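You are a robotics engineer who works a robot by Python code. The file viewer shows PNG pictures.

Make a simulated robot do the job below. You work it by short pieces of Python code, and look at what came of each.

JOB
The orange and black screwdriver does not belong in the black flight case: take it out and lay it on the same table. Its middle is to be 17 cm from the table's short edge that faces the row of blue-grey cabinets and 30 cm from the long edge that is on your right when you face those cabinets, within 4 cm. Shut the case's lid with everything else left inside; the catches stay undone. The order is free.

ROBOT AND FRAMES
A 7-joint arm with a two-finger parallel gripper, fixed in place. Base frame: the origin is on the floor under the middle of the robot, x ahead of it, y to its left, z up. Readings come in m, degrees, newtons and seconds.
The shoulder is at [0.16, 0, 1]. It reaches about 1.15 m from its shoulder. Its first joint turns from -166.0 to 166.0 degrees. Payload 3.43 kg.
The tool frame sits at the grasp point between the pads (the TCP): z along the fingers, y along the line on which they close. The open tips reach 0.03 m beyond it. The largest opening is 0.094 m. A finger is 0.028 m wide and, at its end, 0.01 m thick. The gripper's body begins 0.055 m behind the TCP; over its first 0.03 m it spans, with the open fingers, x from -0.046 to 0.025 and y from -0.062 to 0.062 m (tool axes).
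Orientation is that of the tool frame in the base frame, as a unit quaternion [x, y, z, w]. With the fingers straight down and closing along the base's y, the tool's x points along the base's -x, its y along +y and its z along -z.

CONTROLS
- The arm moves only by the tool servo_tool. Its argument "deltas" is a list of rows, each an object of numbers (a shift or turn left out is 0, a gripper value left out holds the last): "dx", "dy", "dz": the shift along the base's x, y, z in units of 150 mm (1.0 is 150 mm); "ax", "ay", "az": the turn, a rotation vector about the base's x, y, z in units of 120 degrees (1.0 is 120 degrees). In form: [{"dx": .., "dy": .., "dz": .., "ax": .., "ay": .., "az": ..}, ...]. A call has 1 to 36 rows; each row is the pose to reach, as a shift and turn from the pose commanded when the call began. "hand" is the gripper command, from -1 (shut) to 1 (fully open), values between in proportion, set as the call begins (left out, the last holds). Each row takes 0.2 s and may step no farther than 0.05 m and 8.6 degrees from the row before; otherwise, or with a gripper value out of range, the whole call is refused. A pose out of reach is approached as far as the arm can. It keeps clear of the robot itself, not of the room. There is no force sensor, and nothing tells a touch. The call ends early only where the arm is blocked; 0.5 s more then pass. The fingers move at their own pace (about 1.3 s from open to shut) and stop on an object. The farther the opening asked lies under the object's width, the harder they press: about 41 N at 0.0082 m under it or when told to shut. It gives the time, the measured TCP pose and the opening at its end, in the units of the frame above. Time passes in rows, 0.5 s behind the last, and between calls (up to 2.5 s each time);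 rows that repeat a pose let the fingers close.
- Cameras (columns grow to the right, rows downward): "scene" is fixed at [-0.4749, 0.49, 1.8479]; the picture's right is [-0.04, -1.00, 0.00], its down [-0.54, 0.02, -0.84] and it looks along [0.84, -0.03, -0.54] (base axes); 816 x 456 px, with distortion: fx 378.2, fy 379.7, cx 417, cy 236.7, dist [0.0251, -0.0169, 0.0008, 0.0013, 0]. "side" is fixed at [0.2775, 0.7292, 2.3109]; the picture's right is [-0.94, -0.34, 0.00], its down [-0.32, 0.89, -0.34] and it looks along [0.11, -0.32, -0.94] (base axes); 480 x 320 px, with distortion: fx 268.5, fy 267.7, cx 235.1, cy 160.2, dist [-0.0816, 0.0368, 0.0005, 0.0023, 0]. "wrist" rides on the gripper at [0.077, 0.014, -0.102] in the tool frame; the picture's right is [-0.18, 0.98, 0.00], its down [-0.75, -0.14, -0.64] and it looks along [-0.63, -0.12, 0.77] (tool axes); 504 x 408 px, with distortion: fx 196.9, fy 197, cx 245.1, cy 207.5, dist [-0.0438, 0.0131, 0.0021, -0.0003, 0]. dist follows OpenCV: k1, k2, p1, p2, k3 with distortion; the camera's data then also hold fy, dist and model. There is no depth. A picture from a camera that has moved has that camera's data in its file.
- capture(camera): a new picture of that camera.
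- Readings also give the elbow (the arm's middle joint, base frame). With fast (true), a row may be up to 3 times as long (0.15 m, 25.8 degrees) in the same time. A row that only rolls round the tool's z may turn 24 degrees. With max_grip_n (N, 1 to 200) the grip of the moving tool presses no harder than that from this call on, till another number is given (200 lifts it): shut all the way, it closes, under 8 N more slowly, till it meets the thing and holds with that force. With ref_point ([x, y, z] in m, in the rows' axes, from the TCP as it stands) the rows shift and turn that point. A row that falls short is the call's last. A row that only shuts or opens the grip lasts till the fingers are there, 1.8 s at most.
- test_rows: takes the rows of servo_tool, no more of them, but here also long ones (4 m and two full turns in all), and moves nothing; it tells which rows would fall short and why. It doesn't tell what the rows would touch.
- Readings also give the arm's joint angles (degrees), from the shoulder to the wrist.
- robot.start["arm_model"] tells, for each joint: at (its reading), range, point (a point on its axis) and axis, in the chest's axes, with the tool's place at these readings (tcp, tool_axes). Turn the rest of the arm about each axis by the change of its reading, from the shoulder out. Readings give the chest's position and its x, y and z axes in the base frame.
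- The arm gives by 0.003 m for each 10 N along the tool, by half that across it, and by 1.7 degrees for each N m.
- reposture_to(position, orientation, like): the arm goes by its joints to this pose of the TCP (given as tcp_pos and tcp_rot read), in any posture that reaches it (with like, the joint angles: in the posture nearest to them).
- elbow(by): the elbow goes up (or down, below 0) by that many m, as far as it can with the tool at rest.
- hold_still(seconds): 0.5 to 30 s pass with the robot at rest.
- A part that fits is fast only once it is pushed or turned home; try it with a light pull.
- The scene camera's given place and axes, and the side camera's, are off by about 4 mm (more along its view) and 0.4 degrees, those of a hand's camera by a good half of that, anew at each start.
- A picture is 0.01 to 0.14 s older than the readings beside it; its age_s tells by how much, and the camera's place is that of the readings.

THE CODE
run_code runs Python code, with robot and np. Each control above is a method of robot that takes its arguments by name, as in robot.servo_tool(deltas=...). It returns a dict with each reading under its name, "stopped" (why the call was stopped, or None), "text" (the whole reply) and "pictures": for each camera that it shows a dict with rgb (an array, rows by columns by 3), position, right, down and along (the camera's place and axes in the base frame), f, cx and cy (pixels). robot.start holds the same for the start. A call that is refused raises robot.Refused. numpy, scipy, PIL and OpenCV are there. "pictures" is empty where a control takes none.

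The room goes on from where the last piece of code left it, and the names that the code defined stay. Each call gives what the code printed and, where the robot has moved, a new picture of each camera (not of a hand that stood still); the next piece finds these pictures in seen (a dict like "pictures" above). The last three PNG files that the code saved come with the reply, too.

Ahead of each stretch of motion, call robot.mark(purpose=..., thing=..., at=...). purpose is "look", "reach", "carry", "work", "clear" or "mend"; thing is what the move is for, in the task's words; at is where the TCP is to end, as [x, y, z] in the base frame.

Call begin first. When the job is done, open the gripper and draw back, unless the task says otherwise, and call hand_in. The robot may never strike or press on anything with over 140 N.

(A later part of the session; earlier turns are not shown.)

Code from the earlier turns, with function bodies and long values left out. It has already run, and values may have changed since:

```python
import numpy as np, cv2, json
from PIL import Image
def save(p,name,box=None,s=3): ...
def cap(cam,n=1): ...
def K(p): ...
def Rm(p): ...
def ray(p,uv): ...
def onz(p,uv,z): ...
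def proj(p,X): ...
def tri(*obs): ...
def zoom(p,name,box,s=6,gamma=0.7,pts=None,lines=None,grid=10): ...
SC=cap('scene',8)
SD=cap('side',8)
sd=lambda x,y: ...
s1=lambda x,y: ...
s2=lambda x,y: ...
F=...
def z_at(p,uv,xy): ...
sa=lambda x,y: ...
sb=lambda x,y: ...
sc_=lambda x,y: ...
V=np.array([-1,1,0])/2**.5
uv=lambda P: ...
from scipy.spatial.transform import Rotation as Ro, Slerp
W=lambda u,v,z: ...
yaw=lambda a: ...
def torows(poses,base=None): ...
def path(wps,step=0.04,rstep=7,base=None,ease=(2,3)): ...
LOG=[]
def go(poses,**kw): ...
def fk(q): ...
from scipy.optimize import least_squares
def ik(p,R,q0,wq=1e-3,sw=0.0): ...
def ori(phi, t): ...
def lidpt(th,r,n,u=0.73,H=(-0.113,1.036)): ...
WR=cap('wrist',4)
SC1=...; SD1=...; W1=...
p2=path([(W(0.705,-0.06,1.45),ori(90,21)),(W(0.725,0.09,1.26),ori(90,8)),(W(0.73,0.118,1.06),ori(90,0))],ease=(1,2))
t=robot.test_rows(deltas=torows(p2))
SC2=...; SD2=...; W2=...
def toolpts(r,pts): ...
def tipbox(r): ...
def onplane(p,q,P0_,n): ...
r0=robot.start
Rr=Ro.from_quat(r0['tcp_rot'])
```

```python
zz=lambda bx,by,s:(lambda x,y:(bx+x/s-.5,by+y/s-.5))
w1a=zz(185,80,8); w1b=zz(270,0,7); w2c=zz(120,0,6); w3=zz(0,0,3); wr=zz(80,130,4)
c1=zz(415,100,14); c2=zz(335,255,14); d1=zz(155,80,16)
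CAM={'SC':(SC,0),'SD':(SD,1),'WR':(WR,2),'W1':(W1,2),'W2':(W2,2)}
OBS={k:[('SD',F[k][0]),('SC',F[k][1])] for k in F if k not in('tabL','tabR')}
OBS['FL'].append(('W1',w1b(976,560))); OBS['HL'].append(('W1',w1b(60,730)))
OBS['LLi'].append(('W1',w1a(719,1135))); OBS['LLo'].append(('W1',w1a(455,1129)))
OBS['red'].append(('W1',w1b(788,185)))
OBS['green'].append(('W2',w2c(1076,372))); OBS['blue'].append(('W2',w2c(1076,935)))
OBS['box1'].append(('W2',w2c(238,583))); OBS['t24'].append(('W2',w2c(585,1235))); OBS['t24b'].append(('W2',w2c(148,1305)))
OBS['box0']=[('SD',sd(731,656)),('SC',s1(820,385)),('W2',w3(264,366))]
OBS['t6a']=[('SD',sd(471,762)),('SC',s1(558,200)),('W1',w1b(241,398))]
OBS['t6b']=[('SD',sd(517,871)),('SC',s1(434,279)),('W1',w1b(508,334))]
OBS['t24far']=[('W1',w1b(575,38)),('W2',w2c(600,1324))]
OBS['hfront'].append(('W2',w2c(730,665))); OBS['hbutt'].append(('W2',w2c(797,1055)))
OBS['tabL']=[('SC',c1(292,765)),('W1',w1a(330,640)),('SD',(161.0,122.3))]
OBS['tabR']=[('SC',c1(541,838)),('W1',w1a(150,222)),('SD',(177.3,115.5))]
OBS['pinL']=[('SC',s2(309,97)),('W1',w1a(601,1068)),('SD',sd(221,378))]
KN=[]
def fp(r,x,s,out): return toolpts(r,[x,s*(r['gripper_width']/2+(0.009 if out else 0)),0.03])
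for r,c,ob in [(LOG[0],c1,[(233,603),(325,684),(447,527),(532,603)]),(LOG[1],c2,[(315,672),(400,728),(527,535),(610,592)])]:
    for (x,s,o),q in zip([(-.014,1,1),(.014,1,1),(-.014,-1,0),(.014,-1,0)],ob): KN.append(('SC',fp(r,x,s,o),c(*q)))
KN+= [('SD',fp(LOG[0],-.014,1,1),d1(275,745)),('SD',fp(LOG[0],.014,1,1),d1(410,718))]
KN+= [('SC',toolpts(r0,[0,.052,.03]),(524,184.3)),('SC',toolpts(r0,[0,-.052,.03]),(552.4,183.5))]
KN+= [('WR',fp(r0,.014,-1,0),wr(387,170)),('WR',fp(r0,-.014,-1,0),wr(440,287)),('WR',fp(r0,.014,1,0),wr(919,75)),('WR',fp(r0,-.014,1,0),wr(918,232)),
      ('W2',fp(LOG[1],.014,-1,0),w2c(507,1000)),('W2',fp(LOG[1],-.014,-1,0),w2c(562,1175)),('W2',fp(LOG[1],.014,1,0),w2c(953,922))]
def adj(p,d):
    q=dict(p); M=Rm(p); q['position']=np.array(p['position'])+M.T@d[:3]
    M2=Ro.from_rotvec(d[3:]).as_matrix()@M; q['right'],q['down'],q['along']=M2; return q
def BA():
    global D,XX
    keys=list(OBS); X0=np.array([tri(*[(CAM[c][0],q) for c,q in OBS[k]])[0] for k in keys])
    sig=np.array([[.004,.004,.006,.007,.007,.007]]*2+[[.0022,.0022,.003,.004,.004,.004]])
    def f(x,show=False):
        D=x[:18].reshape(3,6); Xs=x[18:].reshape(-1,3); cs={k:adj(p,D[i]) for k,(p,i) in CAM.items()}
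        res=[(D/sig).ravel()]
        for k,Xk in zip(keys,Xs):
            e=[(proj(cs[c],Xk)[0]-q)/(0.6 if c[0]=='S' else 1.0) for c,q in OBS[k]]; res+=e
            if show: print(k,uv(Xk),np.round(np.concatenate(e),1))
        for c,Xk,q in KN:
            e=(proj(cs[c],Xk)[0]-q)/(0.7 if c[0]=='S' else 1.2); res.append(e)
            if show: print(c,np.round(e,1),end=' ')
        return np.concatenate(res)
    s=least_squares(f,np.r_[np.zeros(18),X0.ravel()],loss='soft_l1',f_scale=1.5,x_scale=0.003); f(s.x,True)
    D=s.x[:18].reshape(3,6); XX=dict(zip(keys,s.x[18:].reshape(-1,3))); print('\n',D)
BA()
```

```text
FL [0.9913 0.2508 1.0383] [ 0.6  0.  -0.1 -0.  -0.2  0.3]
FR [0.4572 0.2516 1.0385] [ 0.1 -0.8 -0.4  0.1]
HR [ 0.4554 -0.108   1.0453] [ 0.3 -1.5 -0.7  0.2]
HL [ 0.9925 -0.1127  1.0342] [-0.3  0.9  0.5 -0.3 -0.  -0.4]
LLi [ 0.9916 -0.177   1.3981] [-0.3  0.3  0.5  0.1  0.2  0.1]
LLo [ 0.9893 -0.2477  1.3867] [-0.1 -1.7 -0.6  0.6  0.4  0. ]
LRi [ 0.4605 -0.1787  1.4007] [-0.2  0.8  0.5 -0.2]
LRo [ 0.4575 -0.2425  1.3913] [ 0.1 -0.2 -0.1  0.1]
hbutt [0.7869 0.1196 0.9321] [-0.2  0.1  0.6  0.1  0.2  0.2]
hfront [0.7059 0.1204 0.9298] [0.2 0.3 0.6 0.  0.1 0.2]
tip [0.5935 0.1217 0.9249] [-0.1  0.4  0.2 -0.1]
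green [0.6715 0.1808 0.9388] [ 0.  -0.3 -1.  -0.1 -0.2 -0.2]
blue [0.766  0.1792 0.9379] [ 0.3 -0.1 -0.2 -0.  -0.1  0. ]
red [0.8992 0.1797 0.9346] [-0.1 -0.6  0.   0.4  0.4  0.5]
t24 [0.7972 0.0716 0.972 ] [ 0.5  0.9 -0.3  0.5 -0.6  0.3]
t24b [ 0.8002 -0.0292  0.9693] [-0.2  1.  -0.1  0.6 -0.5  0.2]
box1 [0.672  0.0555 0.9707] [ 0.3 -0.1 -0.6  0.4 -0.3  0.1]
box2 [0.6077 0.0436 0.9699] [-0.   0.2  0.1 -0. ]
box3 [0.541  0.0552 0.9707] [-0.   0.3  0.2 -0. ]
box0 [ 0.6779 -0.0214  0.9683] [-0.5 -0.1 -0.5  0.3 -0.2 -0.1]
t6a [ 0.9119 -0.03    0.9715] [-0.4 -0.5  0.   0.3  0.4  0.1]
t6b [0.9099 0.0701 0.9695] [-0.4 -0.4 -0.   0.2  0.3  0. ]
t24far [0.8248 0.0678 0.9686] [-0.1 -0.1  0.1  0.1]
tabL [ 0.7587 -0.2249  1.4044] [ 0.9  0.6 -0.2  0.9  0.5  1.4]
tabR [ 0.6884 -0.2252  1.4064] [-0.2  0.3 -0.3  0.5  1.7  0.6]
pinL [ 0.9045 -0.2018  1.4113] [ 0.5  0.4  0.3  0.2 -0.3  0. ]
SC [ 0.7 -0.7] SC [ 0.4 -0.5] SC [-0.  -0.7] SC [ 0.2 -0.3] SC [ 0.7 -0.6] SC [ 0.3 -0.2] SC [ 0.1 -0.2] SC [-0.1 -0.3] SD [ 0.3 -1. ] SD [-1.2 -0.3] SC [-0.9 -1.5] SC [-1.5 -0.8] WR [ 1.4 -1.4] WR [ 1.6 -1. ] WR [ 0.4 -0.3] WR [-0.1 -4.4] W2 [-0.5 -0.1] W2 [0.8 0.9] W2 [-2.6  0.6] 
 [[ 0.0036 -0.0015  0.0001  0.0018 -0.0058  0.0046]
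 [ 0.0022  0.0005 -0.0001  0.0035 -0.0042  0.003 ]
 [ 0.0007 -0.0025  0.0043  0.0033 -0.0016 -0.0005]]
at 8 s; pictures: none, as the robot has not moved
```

```python
cW2=adj(W2,D[2]); cW1=adj(W1,D[2]); cSC=adj(SC,D[0]); cSD=adj(SD,D[1])
for a,b in [((655,630),(802,620)),((678,760),(812,735)),((682,850),(845,830)),((700,950),(862,930)),((723,1070),(876,1045))]:
    A,B=uv(onz(cW2,w2c(*a),0.931)),uv(onz(cW2,w2c(*b),0.931)); print('handle',A,B,'w',(B-A)[1].round(4),'mid',((A+B)/2)[1].round(4))
print('shaft',uv(onz(cW2,w2c(613,5),0.928)),uv(onz(cW2,w2c(715,588),0.93)),'butt',uv(onz(cW2,w2c(797,1110),0.935)))
def circ(P):
    P=np.array(P)[:,:2]; s=np.linalg.lstsq(np.c_[2*P,np.ones(len(P))],(P**2).sum(1),rcond=None)[0]; return s[:2],np.sqrt(s[2]+s[:2]@s[:2])
g=circ([uv(onz(cW2,w2c(*q),0.938)) for q in [(1110,96),(1286,300),(1045,596),(872,370),(1200,510),(950,185)]]); print('green',g)
b=circ([uv(onz(cW2,w2c(*q),0.938)) for q in [(1090,779),(1236,895),(1165,1035),(920,950),(975,830)]]); print('blue',b)
for z in (.912,.916,.92,.924):
    P=uv(onz(cW2,w2c(1076,748),z)); print(z,np.linalg.norm(P[:2]-b[0]))
print('floor-wall line', [uv(onz(cW2,w3(*q),0.917)) for q in [(1078,20),(1010,640),(20,160),(350,600)]])
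print('relay',uv(onz(cW2,w2c(442,560),0.93)),uv(onz(cW2,w2c(235,720),0.97)),'trafo base',uv(onz(cW2,w2c(690,958),0.919)),uv(onz(cW2,w2c(465,987),0.919)))
def sim(poses,q):
    q=np.array(q,float); out=[]
    for p,R in poses:
        for _ in range(4):
            P,M=fk(q); J=np.zeros((6,7))
            for i in range(7):
                dq=q.copy(); dq[i]+=.05; P2,M2=fk(dq); J[:,i]=np.r_[P2[-1]-P[-1],Ro.from_matrix(M2@M.T).as_rotvec()]/.05
            q=q+np.linalg.pinv(J)@np.r_[p-P[-1],Ro.from_matrix(R.as_matrix()@M.T).as_rotvec()]
        out.append(q)
    return out
q=sim(p2,LOG[0]['joint angles'])[-1]; print('check',q.round(1),uv(fk(q)[0][3]))
pd=path([(W(.722,.120,.951),ori(90,0))],step=.025)
q=sim(pd,LOG[1]['joint angles'])[-1]; print(q.round(1),[uv(x) for x in fk(q)[0]])
```

```text
handle [0.6972 0.1085 0.931 ] [0.7004 0.1343 0.931 ] w 0.0258 mid 0.1214
handle [0.72   0.1075 0.931 ] [0.7202 0.133  0.931 ] w 0.0255 mid 0.1203
handle [0.7372 0.1044 0.931 ] [0.7391 0.1366 0.931 ] w 0.0321 mid 0.1205
handle [0.7587 0.1034 0.931 ] [0.7605 0.1372 0.931 ] w 0.0338 mid 0.1203
handle [0.7881 0.1024 0.931 ] [0.788  0.1368 0.931 ] w 0.0344 mid 0.1196
shaft [0.6186 0.1211 0.928 ] [0.6928 0.1203 0.93  ] butt [0.799  0.1172 0.935 ]
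green (array([0.6716, 0.181 ]), np.float64(0.030888870258206413))
blue (array([0.7665, 0.1794]), np.float64(0.03163591893192607))
0.912 0.029350293521299725
0.916 0.030544657959973128
0.92 0.03177520427858476
0.924 0.03303788977747426
floor-wall line [array([0.6421, 0.2387, 0.917 ]), array([0.8907, 0.2436, 0.917 ]), array([ 0.6125, -0.0969,  0.917 ]), array([ 0.798 , -0.0983,  0.917 ])]
relay [0.6796 0.075  0.93  ] [0.6896 0.0466 0.97  ] trafo base [0.7658 0.0993 0.919 ] [0.7632 0.0482 0.919 ]
check [-44.6  27.4  29.2  92.9 -14.5  63.5  32.5] [ 0.3752 -0.0954  1.4249]
[-46.9  32.6  26.1 100.  -17.6  51.5  35.5] [array([ 0.1128, -0.1142,  0.8397]), array([ 0.1128, -0.1142,  0.9997]), array([ 0.1931, -0.1116,  1.1257]), array([ 0.4125, -0.0853,  1.3989]), array([ 0.5307, -0.0167,  1.3429]), array([0.722, 0.12 , 1.156]), array([0.722, 0.12 , 1.086]), array([0.722, 0.12 , 0.951])]
at 8 s; pictures: none, as the robot has not moved
```

```python
e=np.array(robot.start['elbow'])
print([(h,proj(cSC,e+[0,h,0])[0].round(1)) for h in (.05,.06,.07,.08,-.05,-.06,-.07,-.08)])
def elbow_clear(q,th=100):
    P,_=fk(q); n=np.cross(P[3]-P[1],P[5]-P[3]); n/=np.linalg.norm(n)
    pts=np.array([lidpt(th,r,nn,u,H=(-0.111,1.038)) for r in np.linspace(0,.367,20) for nn in (0,.067) for u in np.linspace(.457,.99,25)])
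    d=pts-P[3]; ax=d@n; rad=np.linalg.norm(d-np.outer(ax,n),axis=1)
    ce=np.hypot(np.maximum(abs(ax)-.07,0),np.maximum(rad-.062,0)).min()
    def seg(A,B):
        t=np.clip((pts-A)@(B-A)/((B-A)@(B-A)),0,1); return np.linalg.norm(pts-A-np.outer(t,B-A),axis=1).min()-.065
    return np.round([ce,seg(P[1],P[3]),seg(P[3],P[4]),seg(P[4],P[5])],3)
print(elbow_clear(LOG[1]['joint angles']),elbow_clear(q))
zoom(SD2,'a.png',(200,70,330,200),8,grid=10)
```

```text
[(0.05, array([587.5, 181.9])), (0.06, array([583.3, 181.9])), (0.07, array([579.2, 182. ])), (0.08, array([575.1, 182. ])), (-0.05, array([628.7, 181.4])), (-0.06, array([632.8, 181.4])), (-0.07, array([636.9, 181.3])), (-0.08, array([641. , 181.3]))]
[0.043 0.055 0.048 0.082] [0.027 0.034 0.034 0.081]
at 8 s; pictures: a.png
```

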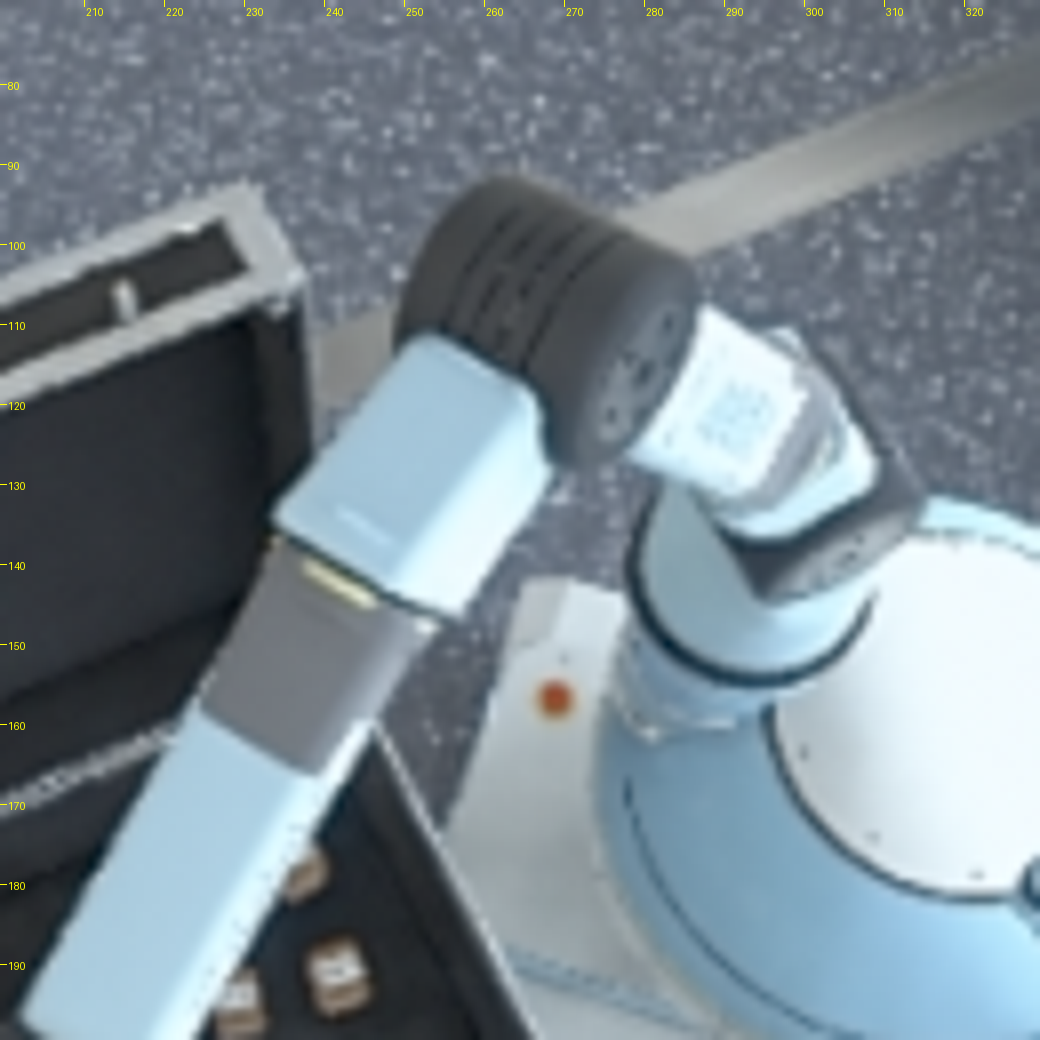

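```python
pg=W(.7305,.1197,.9525)
robot.mark(purpose='reach',thing='orange and black screwdriver',at=[float(x) for x in pg])
r=go(path([(W(.7305,.1197,1.0),ori(90,0)),(pg,ori(90,0))],step=.028,ease=(1,3)),hand=0.0)
W3=r['pictures'].get('wrist')
if r['stopped'] is None and np.linalg.norm(np.array(r['tcp_pos'])-pg)<0.003:
    r=go([(pg,ori(90,0))],hand=-1,max_grip_n=30)
W4=cap('wrist',3)
if W3 is not None: zoom(W3,'a.png',(100,30,400,260),4,grid=20)
zoom(W4,'b.png',(100,30,400,260),4,grid=20)
```

```text
t 9.5 stopped None uvz [0.7299 0.1201 0.9554] err [-0.0006  0.0004  0.0029] rerr [ 0.02  0.26 -0.08] w 0.0471 
 q [-46.4, 33.0, 26.7, 98.6, -17.7, 52.8, 35.2] elbow uvz [ 0.4161 -0.0865  1.3959]
t 10.9 stopped None uvz [0.7298 0.1203 0.9558] err [-0.0007  0.0006  0.0033] rerr [-0.17 -0.19 -0.08] w 0.0315 
 q [-46.6, 32.9, 26.5, 98.7, -18.0, 52.7, 35.4] elbow uvz [ 0.4113 -0.0865  1.3979]
at 11 s; pictures: scene, wrist, side, b.png
```

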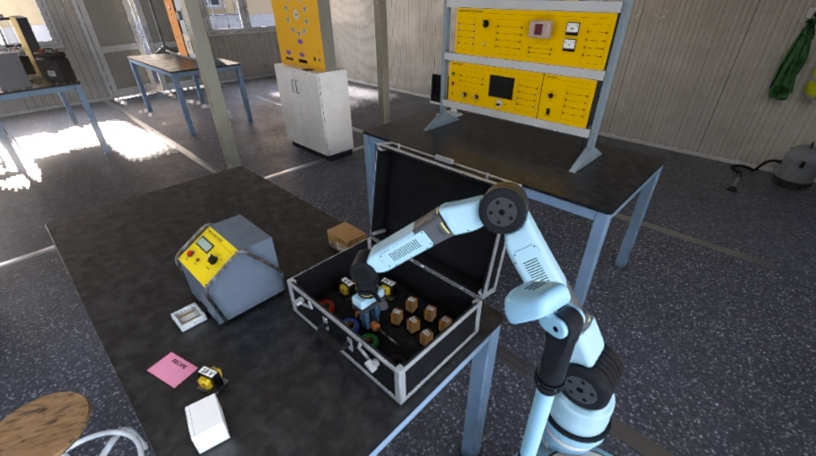

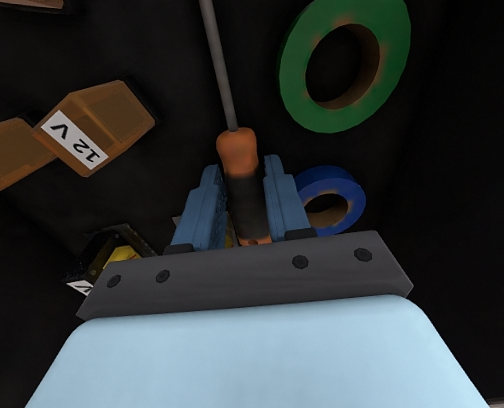

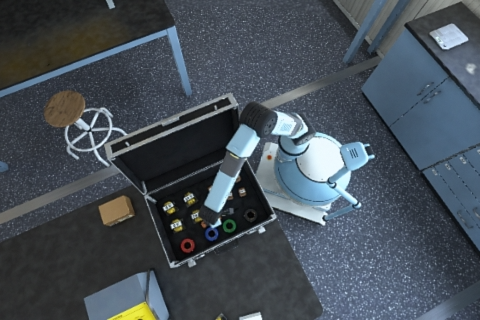

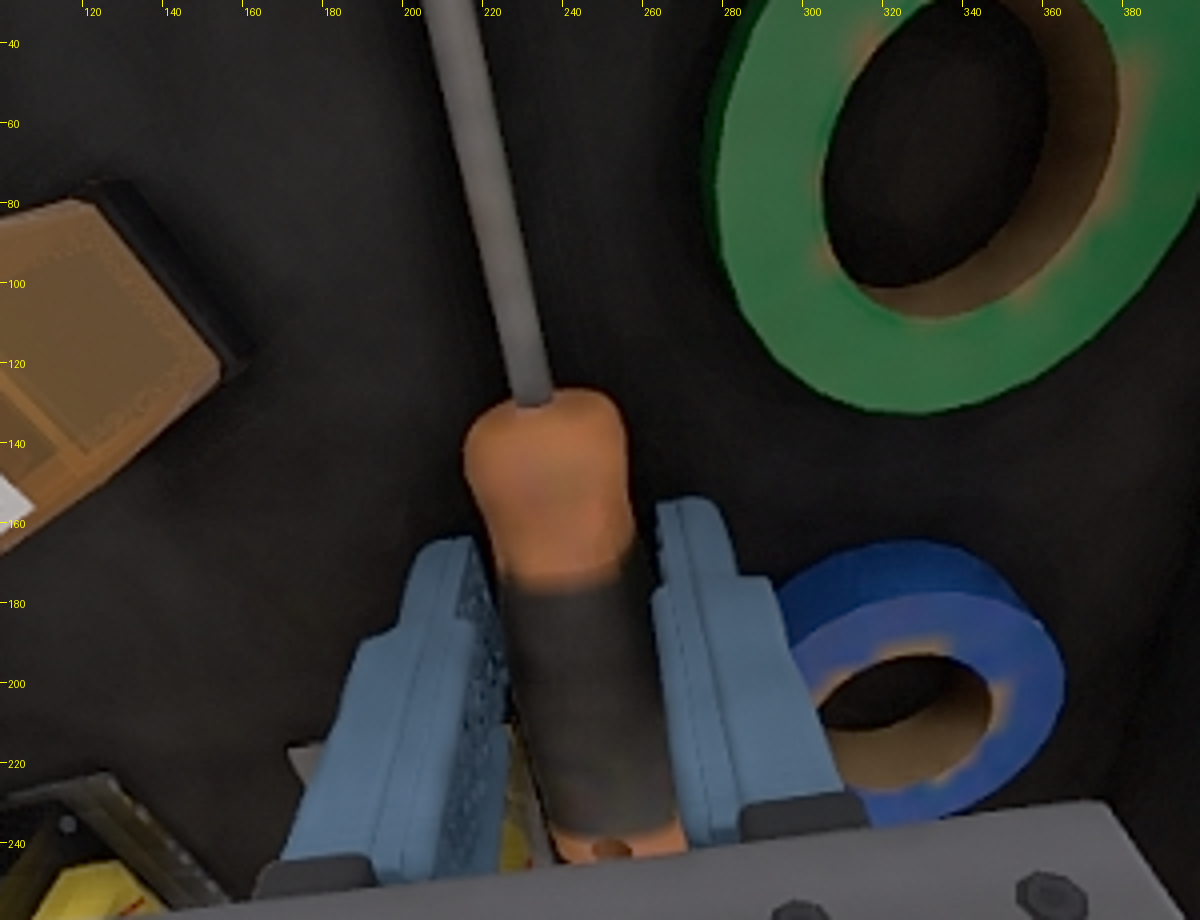

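```python
w4=zz(100,30,4); cW4=adj(W4,D[2])
print('shaft/handle',tri((cW2,w2c(716,593)),(cW4,w4(533,406))))
print('hole',uv(tri((cW2,w2c(786,1071)),(cW4,w4(612,850)))[0]))
print('relay base',uv(tri((cW2,w2c(357,386)),(cW4,w4(125,180)))[0]))
print('trafo base',uv(tri((cW2,w2c(465,987)),(cW4,w4(288,748)))[0]), uv(tri((cW2,w2c(258,1027)),(cW4,w4(108,773)))[0]))
for z in (.934,.938,.942,.946):
    g2=circ([uv(onz(cW2,w2c(*q),z)) for q in [(1110,96),(1286,300),(1045,596),(872,370),(1200,510),(950,185)]])
    g4=circ([uv(onz(cW4,w4(*q),z)) for q in [(768,5),(716,180),(765,345),(915,413),(1090,340),(1190,210)]]); print(z,g2,g4)
print('case bottom',z_at(cSC,s1(757,1022),XX['FR'][:2]), z_at(cSC,s1(1220,585),XX['HR'][:2]), z_at(cSC,s1(112,455),XX['FL'][:2]))
print('white', uv(tri((cSD,sa(483,793)),(cSC,sb(631,893)))[0]))
print('pink',[ (uv(tri((cW1,w3(1447,205)),(cSC,sb(*q)))[0]),tri((cW1,w3(1447,205)),(cSC,sb(*q)))[1]) for q in [(454,634)]])
for z in (0.895,0.9,0.905):
  print('z',z)
  for n,p,pts in [('side short',cSD,[sa(585,250),sa(720,495),sa(852,755)]),('side long +v',cSD,[sa(845,812),sa(805,838)]),('side long -v',cSD,[sc_(0,552),sc_(400,378),sc_(785,212)]),
    ('scene short',cSC,[s1(1355,528),s1(1000,885),s1(780,1100),sb(1050,942)]),('scene long +v',cSC,[sb(78,262),sb(240,600),sb(408,945)]),('scene long -v',cSC,[sb(675,82),sb(945,235),s1(1345,460),s1(1255,400)]),('w1 +v',cW1,[w3(1500,262),w3(1165,585)])]:
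    print(n,[uv(onz(p,q,z))[:2] for q in pts])
print('cabinet foot',[uv(onz(cSD,w3(*q),0.0)) for q in [(1087,277),(1262,520),(1435,775)]])
```

```text
shaft/handle (array([0.4075, 0.5765, 0.9176]), [2.834735828990402e-05, 2.8347358289722108e-05])
hole [0.7859 0.1173 0.9395]
relay base [0.6528 0.0643 0.9091]
trafo base [0.7628 0.0468 0.918 ] [ 0.7662 -0.0061  0.9127]
0.934 (array([0.6719, 0.1818]), np.float64(0.031448007644290406)) (array([0.6706, 0.1818]), np.float64(0.03127498197965594))
0.938 (array([0.6716, 0.181 ]), np.float64(0.030888870258206413)) (array([0.67  , 0.1802]), np.float64(0.030214618278844405))
0.942 (array([0.6713, 0.1801]), np.float64(0.03032973287210633)) (array([0.6694, 0.1787]), np.float64(0.02915425457803564))
0.946 (array([0.6709, 0.1793]), np.float64(0.029770595486020946)) (array([0.6688, 0.1771]), np.float64(0.028093890877228977))
case bottom [0.1453 0.5008 0.9053] [0.3983 0.2453 0.9048] [0.5232 0.8792 0.9007]
white [0.7082 0.6062 0.9066]
pink [(array([1.111 , 0.6073, 0.9015]), [0.0007579056512733612, 0.0007579056512733194])]
z 0.895
side short [array([0.4351, 0.2646]), array([0.4283, 0.4925]), array([0.4298, 0.713 ])]
side long +v [array([0.4559, 0.7464]), array([0.494 , 0.7486])]
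side long -v [array([ 1.8071, -0.2491]), array([ 1.4409, -0.249 ]), array([ 1.0708, -0.2475])]
scene short [array([ 0.4285, -0.205 ]), array([0.4265, 0.1152]), array([0.4279, 0.2662]), array([0.4266, 0.3904])]
scene long +v [array([2.3438, 0.744 ]), array([1.3368, 0.7468]), array([0.8071, 0.7474])]
scene long -v [array([ 2.359 , -0.2455]), array([ 1.42  , -0.2469]), array([ 0.4625, -0.248 ]), array([ 0.5307, -0.2544])]
w1 +v [array([1.2146, 0.7576]), array([2.1054, 0.764 ])]
z 0.9
side short [array([0.4361, 0.2648]), array([0.4292, 0.4919]), array([0.4308, 0.7116])]
side long +v [array([0.4568, 0.7449]), array([0.4947, 0.7471])]
side long -v [array([ 1.8032, -0.247 ]), array([ 1.4384, -0.247 ]), array([ 1.0695, -0.2455])]
scene short [array([ 0.4263, -0.2004]), array([0.4243, 0.1181]), array([0.4257, 0.2684]), array([0.4244, 0.3919])]
scene long +v [array([2.3316, 0.7437]), array([1.3298, 0.7464]), array([0.8029, 0.747 ])]
scene long -v [array([ 2.3466, -0.2406]), array([ 1.4126, -0.242 ]), array([ 0.4601, -0.2431]), array([ 0.528 , -0.2495])]
w1 +v [array([1.2098, 0.7504]), array([2.0938, 0.7567])]
z 0.905
side short [array([0.437, 0.265]), array([0.4302, 0.4913]), array([0.4318, 0.7102])]
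side long +v [array([0.4577, 0.7434]), array([0.4955, 0.7456])]
side long -v [array([ 1.7994, -0.245 ]), array([ 1.4358, -0.2449]), array([ 1.0682, -0.2435])]
scene short [array([ 0.4241, -0.1957]), array([0.4221, 0.1211]), array([0.4235, 0.2705]), array([0.4222, 0.3935])]
scene long +v [array([2.3194, 0.7433]), array([1.3229, 0.7461]), array([0.7987, 0.7467])]
scene long -v [array([ 2.3343, -0.2358]), array([ 1.4052, -0.2372]), array([ 0.4578, -0.2383]), array([ 0.5252, -0.2446])]
w1 +v [array([1.205 , 0.7431]), array([2.0821, 0.7494])]
cabinet foot [array([-1.1515, -0.5472,  0.    ]), array([-1.1515,  0.4186,  0.    ]), array([-1.1259,  1.2351,  0.    ])]
at 11 s; pictures: none, as the robot has not moved
```

```python
SC4=cap('scene',6); SD4=cap('side',6)
print('blue now',circ([uv(onz(cW4,w4(*q),0.935)) for q in [(940,592),(1063,680),(1000,788),(795,648),(1030,622),(860,603)]]), 'before',circ([uv(onz(cW2,w2c(*q),0.935)) for q in [(1090,779),(1236,895),(1165,1035),(920,950),(975,830)]]))
zoom(adj(SC4,D[0]),'a.png',(335,280,405,355),14,grid=5,lines=[proj(cSC,l) for l in tipbox(LOG[-1])])
dd=np.abs(SC4['rgb']-SC['rgb'])*3; Image.fromarray(np.clip(dd,0,255).astype(np.uint8)).crop((270,120,640,420)).resize((1110,900)).save('b.png')
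zoom(SD4,'c.png',(170,80,320,250),7,grid=10)
print(robot.capture(camera='wrist')['text'])
```

```text
blue now (array([0.765 , 0.1788]), np.float64(0.0315212266974074)) before (array([0.7681, 0.1801]), np.float64(0.032065414043038865))
taken
at 11 s; pictures: a.png, b.png, c.png
```

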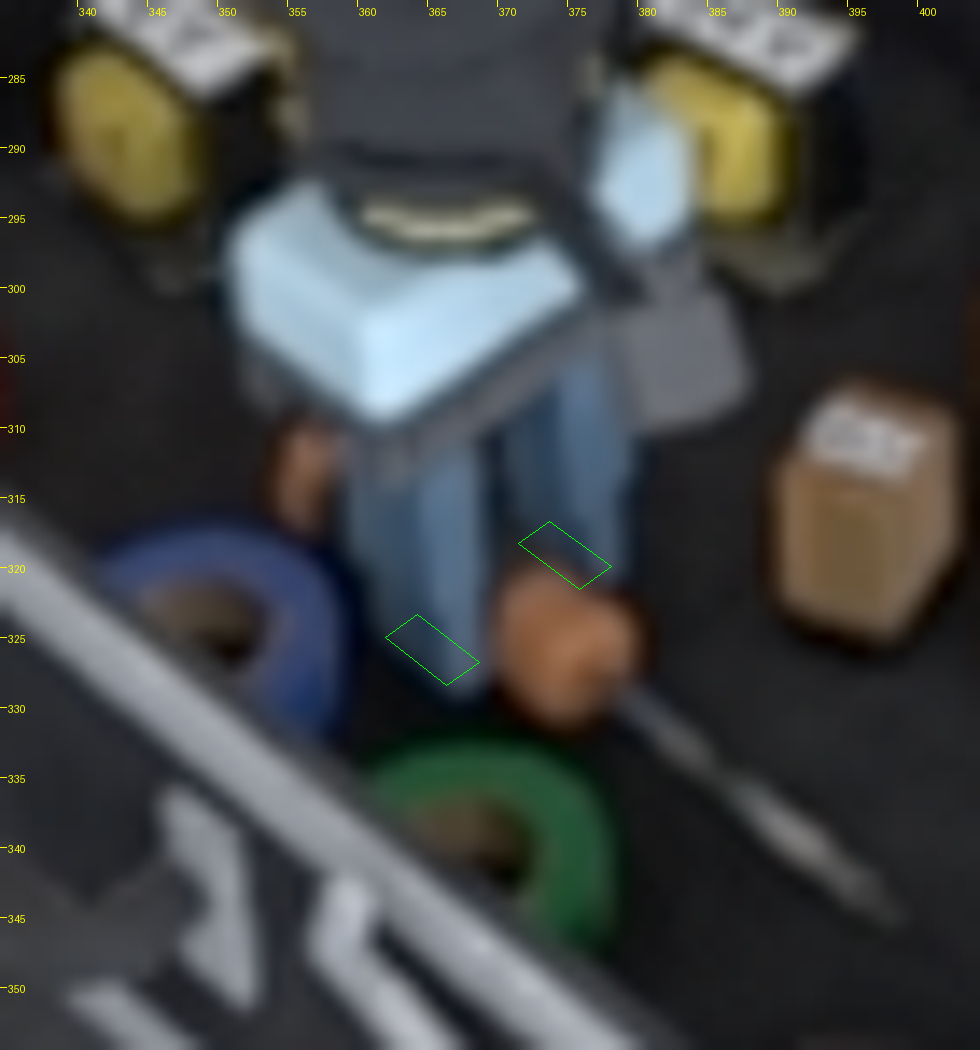

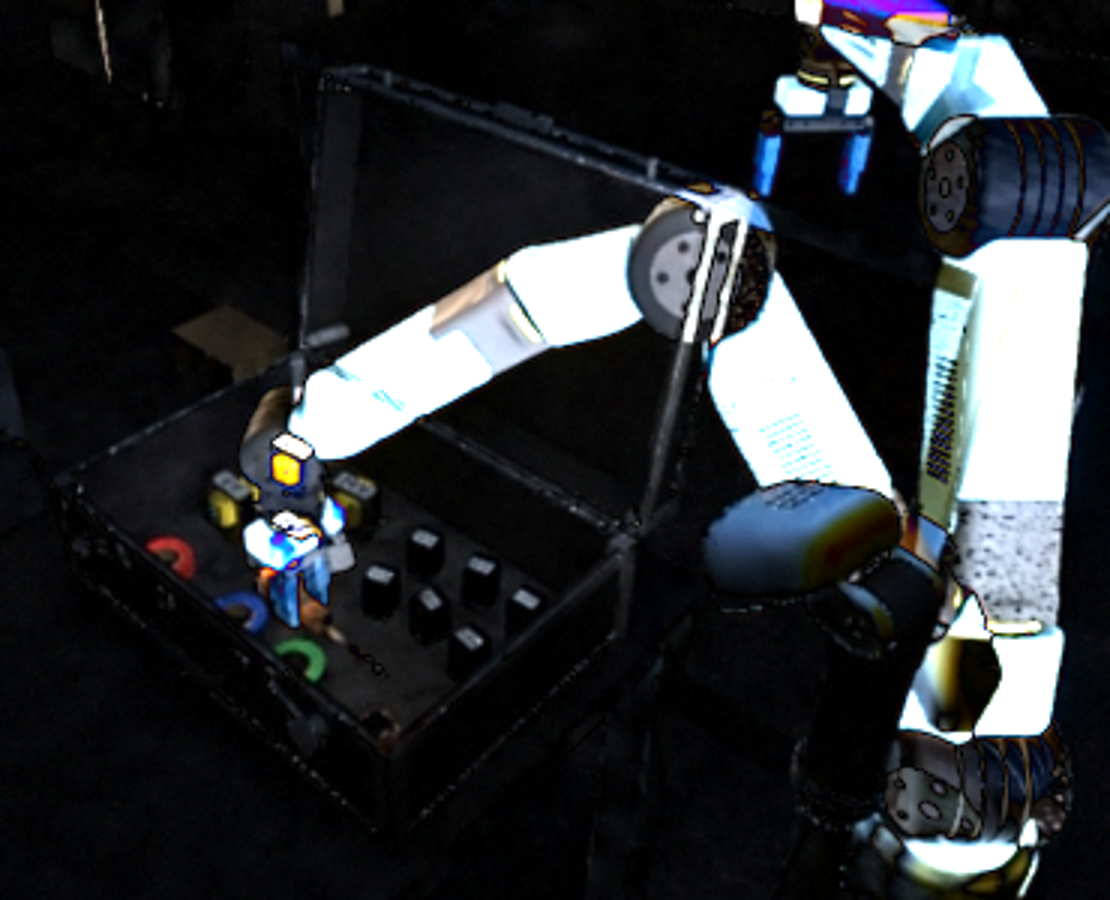

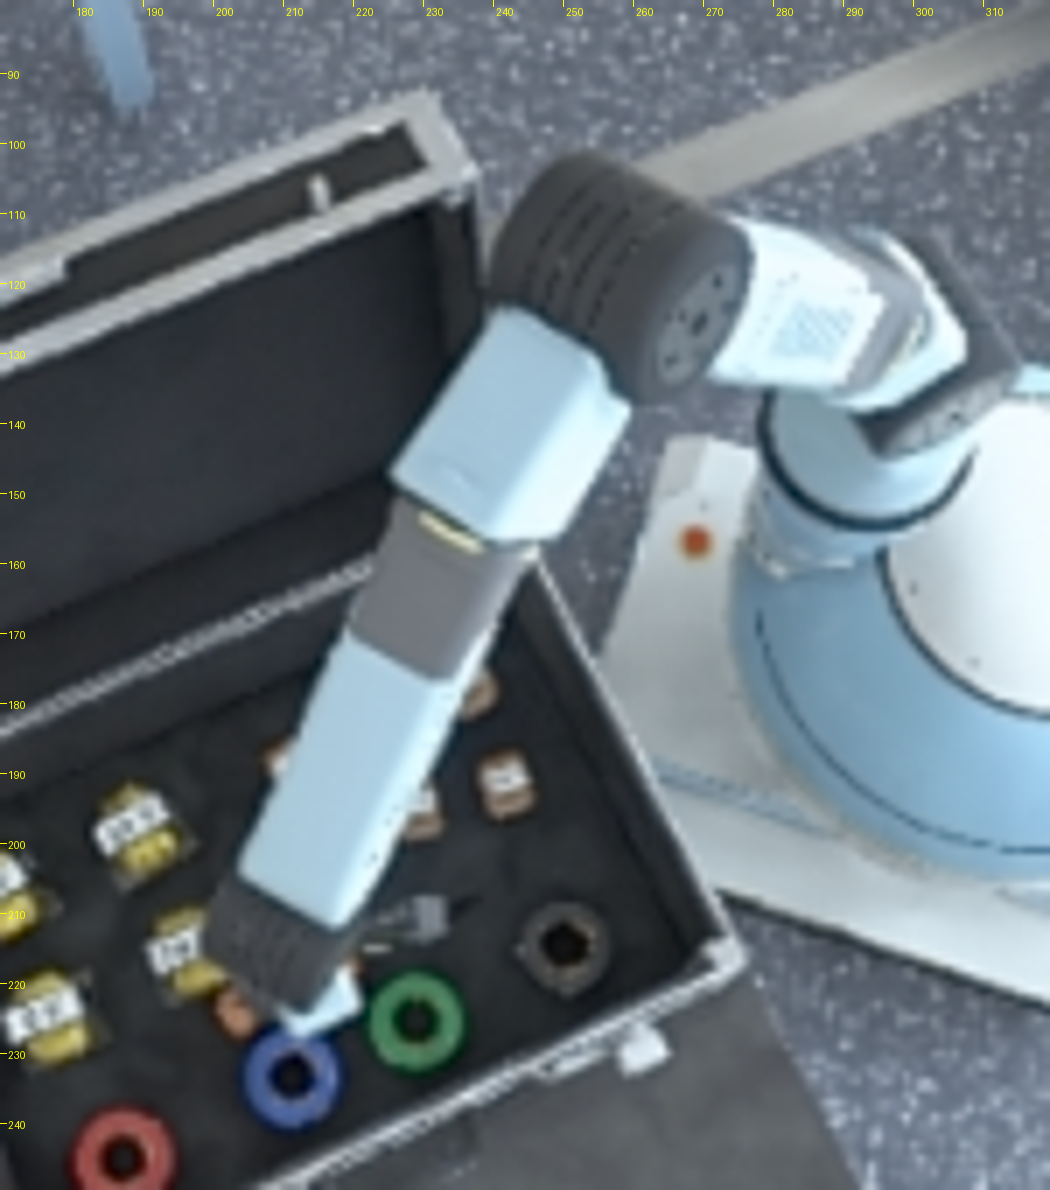

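```python
Rd=ori(90,0); pp=W(.627,.447,.938)
p3=path([(W(.7305,.1197,1.02),Rd),(W(.725,.145,1.095),Rd),(W(.69,.26,1.125),Rd),(W(.64,.41,1.08),Rd),(W(.627,.447,.975),Rd)],step=.036,ease=(3,2))
t=robot.test_rows(deltas=torows(p3)); print(len(p3),t['text'])
print(np.array([uv(p) for p,_ in p3]))
if 'every row' in t['text']:
    robot.mark(purpose='carry',thing='orange and black screwdriver',at=[float(x) for x in pp])
    r=go(p3)
    W5=cap('wrist',3); SC5=cap('scene',4); SD5=cap('side',4)
    zoom(W5,'a.png',(0,0,504,300),3,grid=20); zoom(SC5,'b.png',(220,300,400,456),7)
```

```text
18 every row is in reach
[[0.7305 0.1197 0.9614]
 [0.7305 0.1197 0.9793]
 [0.7305 0.1197 1.0062]
 [0.73   0.1221 1.0418]
 [0.7277 0.1327 1.0758]
 [0.7223 0.1553 1.1019]
 [0.7128 0.1875 1.1141]
 [0.7024 0.2209 1.1215]
 [0.6916 0.2548 1.1249]
 [0.6807 0.2888 1.1231]
 [0.6697 0.3224 1.1172]
 [0.6587 0.3552 1.1081]
 [0.648  0.3868 1.0952]
 [0.6384 0.4145 1.0752]
 [0.6326 0.4315 1.0444]
 [0.629  0.4417 1.0103]
 [0.6275 0.4458 0.9869]
 [0.627  0.447  0.975 ]]
t 14.9 stopped None uvz [0.6243 0.447  0.9764] err [-0.0027 -0.      0.0014] rerr [0.   0.   0.03] w 0.0315 
 q [-75.6, 42.3, 28.3, 79.1, -20.9, 63.8, 61.9] elbow uvz [0.4157 0.0896 1.3442]
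at 15 s; pictures: scene, wrist, side, a.png, b.png
```

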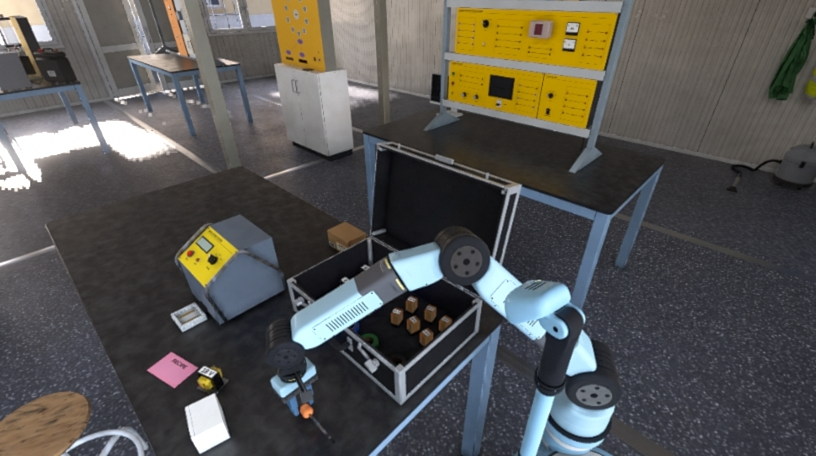

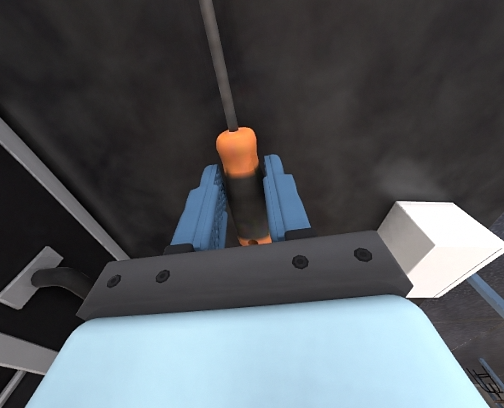

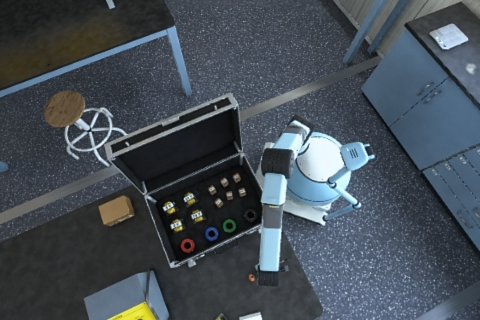

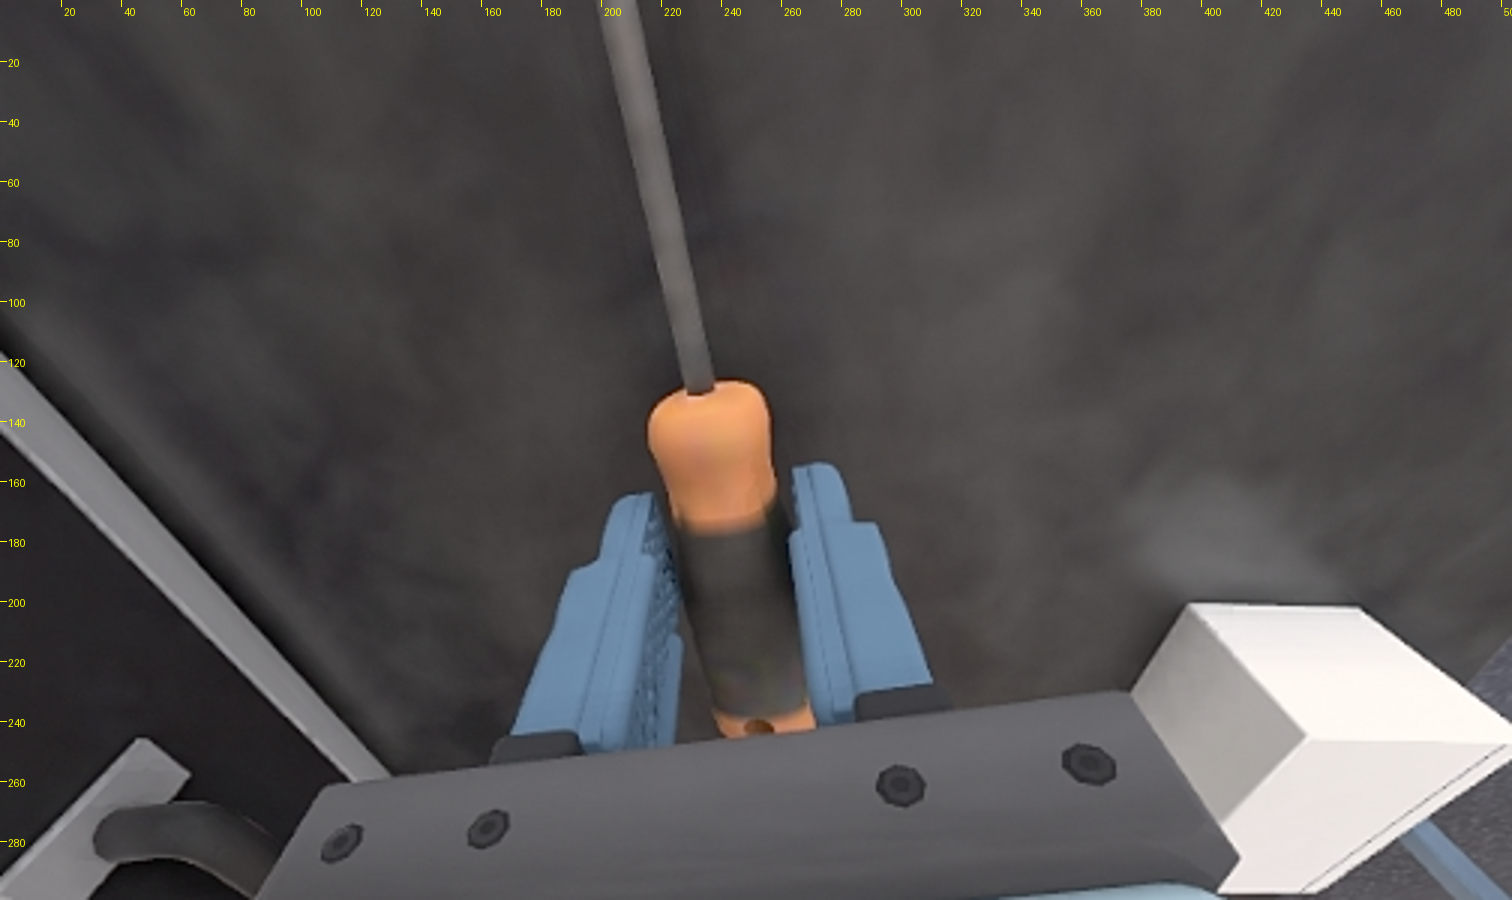

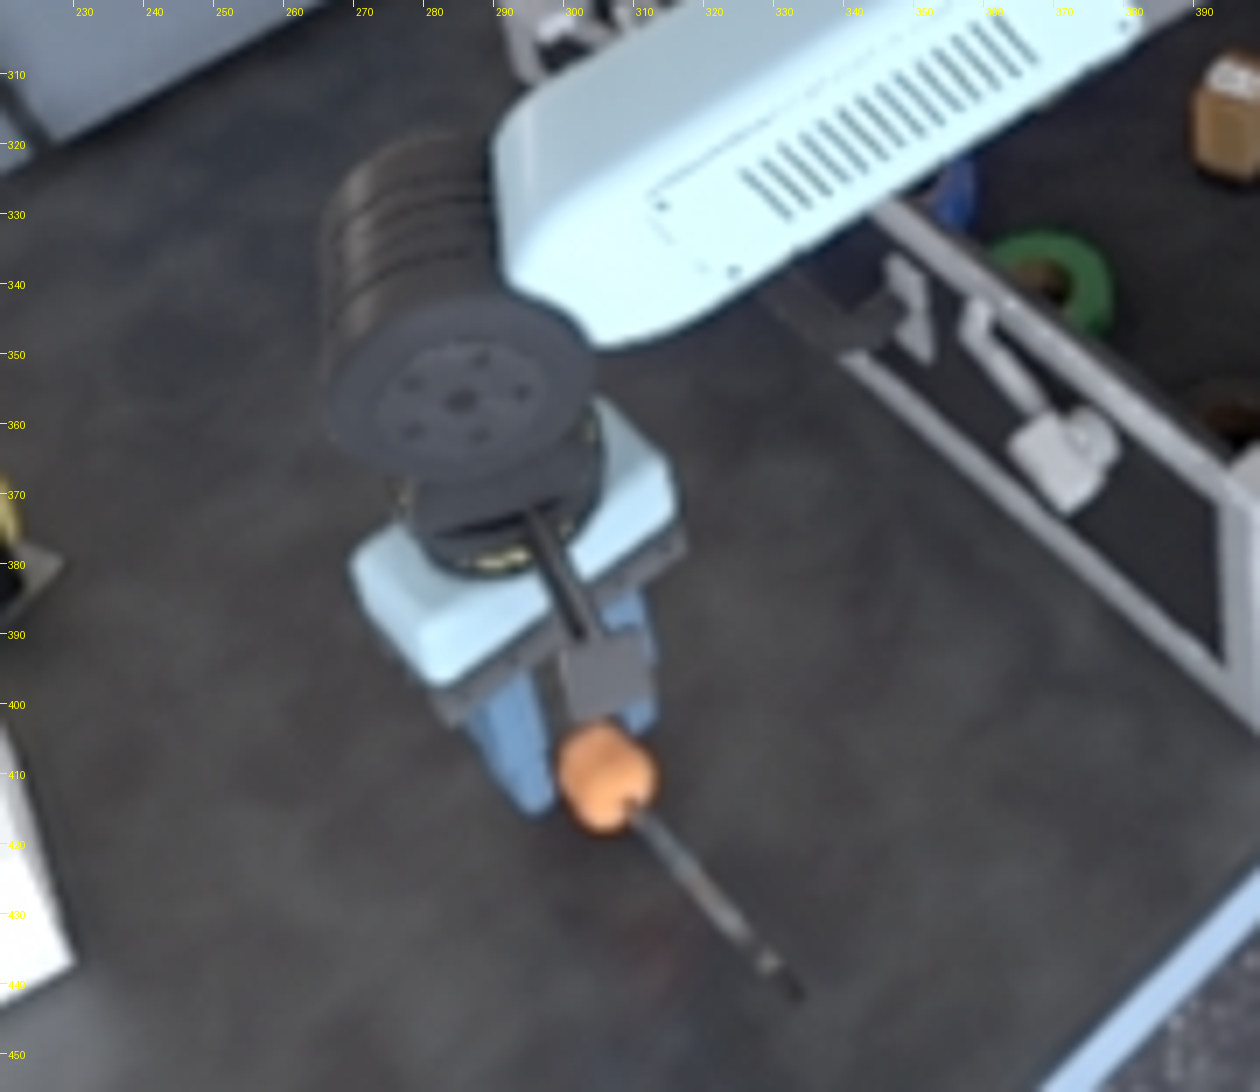

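```python
cW5=adj(W5,D[2])
for a,b in [((1188,603),(631,893)),((1360,607),(540,941))]:
    Xq,e=tri((cW5,w3(*a)),(cSC,sb(*b))); print(uv(Xq),e)
print(uv(tri((cW5,w3(1188,603)),(cSD,sa(483,793)))[0]))
for q in [(0,352),(200,568),(390,775)]: print('case foot',uv(onplane(cW5,w3(*q),W(0,.2515,0),V)))
for z in (.945,.95): print('tip',uv(onz(cSC,zz(220,300,7)(803,998),z)))
```

```text
[0.7114 0.6054 0.9007] [0.0007304347831528999, 0.0007304347831531158]
[0.7262 0.6732 0.9006] [0.0012519304221717098, 0.0012519304221717505]
[0.7094 0.6065 0.9011]
case foot [0.5526 0.2515 0.9018]
case foot [0.627  0.2515 0.9024]
case foot [0.7519 0.2515 0.9028]
tip [0.4861 0.4454 0.945 ]
tip [0.4835 0.4467 0.95  ]
at 15 s; pictures: none, as the robot has not moved
```

```python
pp=W(.628,.447,.939)
robot.mark(purpose='carry',thing='orange and black screwdriver',at=[float(x) for x in pp])
r=go(path([(pp,Rd)],step=.014,ease=(1,3)))
W6=cap('wrist',2)
if r['stopped'] is None:
    robot.mark(purpose='clear',thing='orange and black screwdriver',at=[float(x) for x in pp])
    r=go([(pp,Rd)],hand=0.05)
W7=cap('wrist',2)
zoom(W6,'a.png',(130,0,370,260),4,grid=20); zoom(W7,'b.png',(130,0,370,260),4,grid=20)
```

```text
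t 16.3 stopped None uvz [0.6276 0.447  0.9422] err [-0.0004 -0.      0.0032] rerr [0.   0.   0.03] w 0.0315 
 q [-76.0, 44.4, 27.4, 80.2, -21.7, 60.7, 62.3] elbow uvz [0.427  0.0953 1.3314]
t 17.1 stopped None uvz [0.6293 0.4466 0.9395] err [ 0.0013 -0.0004  0.0005] rerr [0.06 0.15 0.03] w 0.0495 
 q [-75.9, 44.4, 27.4, 80.3, -21.7, 60.6, 62.3] elbow uvz [0.4245 0.0959 1.3277]
at 17 s; pictures: scene, wrist, side, a.png, b.png
```

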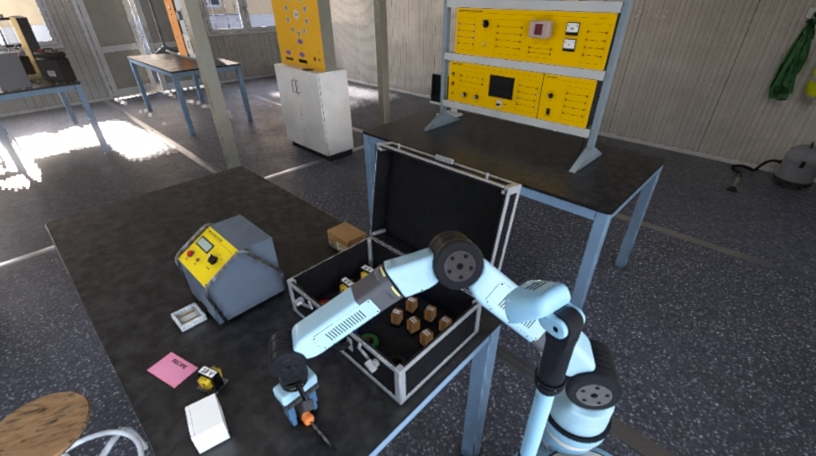

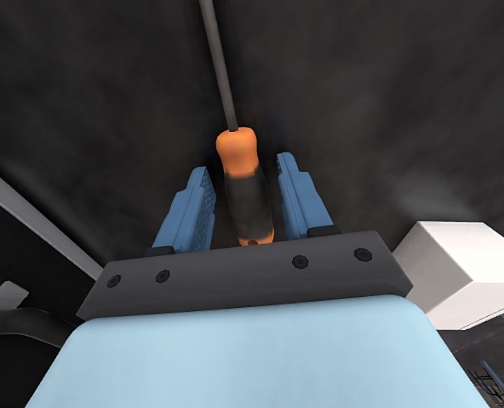

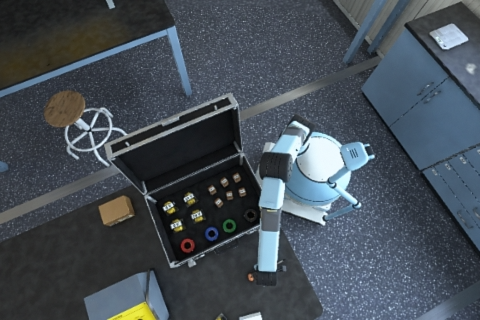

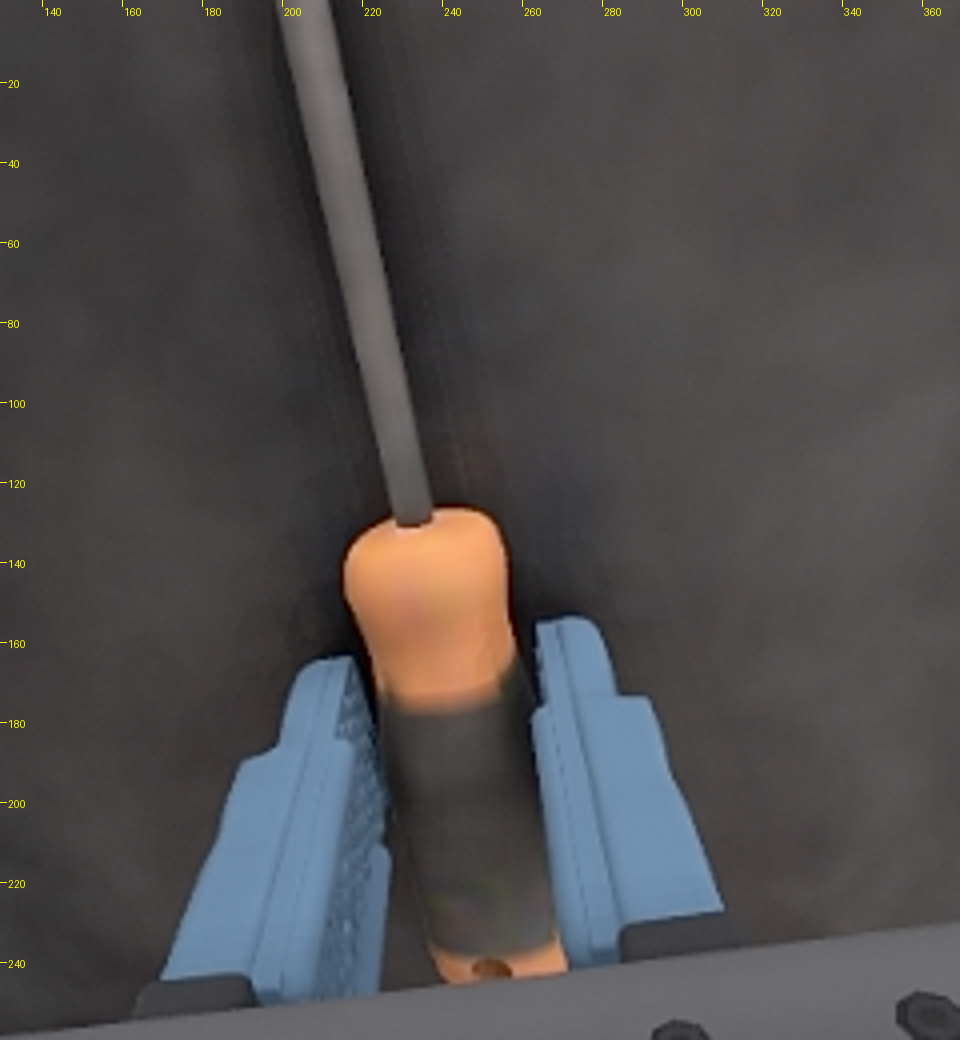

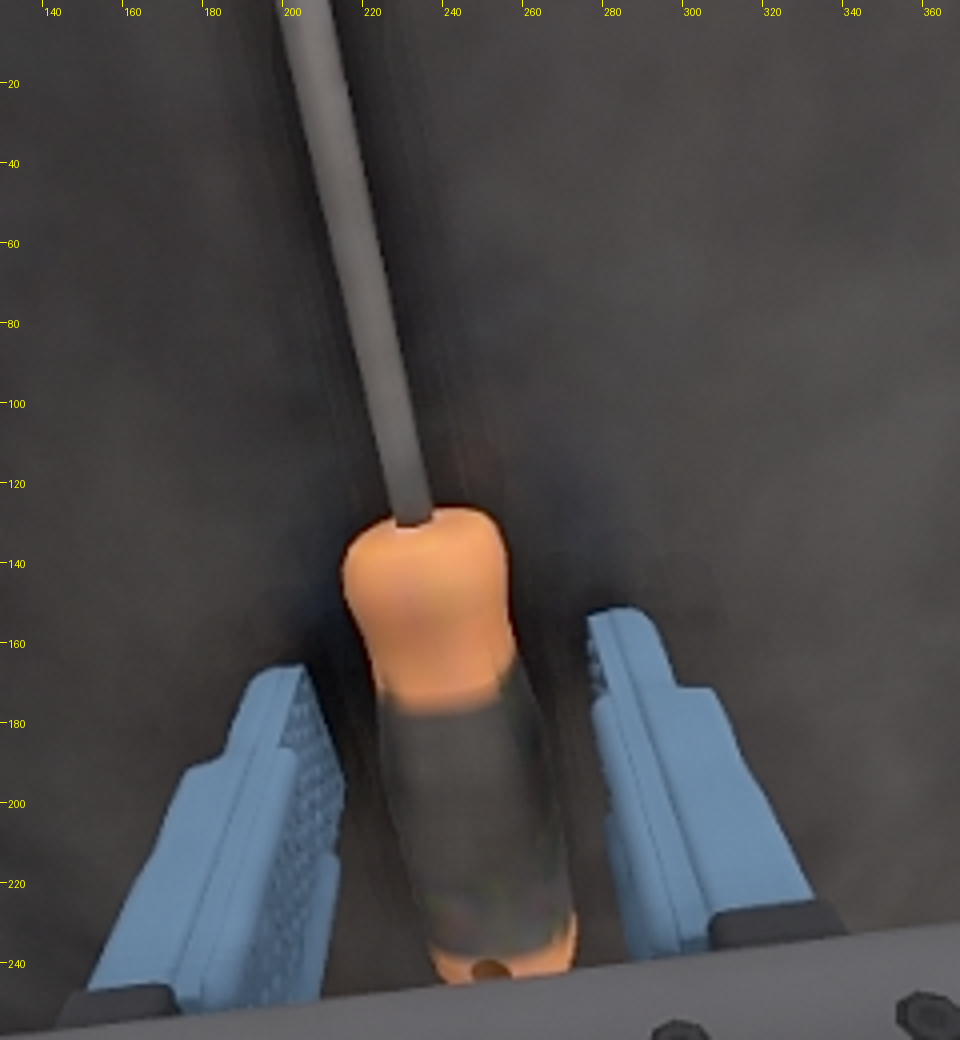

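```python
zoom(W2,'a.png',(0,215,110,310),11,grid=10)
zoom(W1,'b.png',(240,0,310,120),10,grid=10)
zoom(W2,'c.png',(370,0,504,280),4,grid=10)
```

```text
at 17 s; pictures: a.png, b.png, c.png
```

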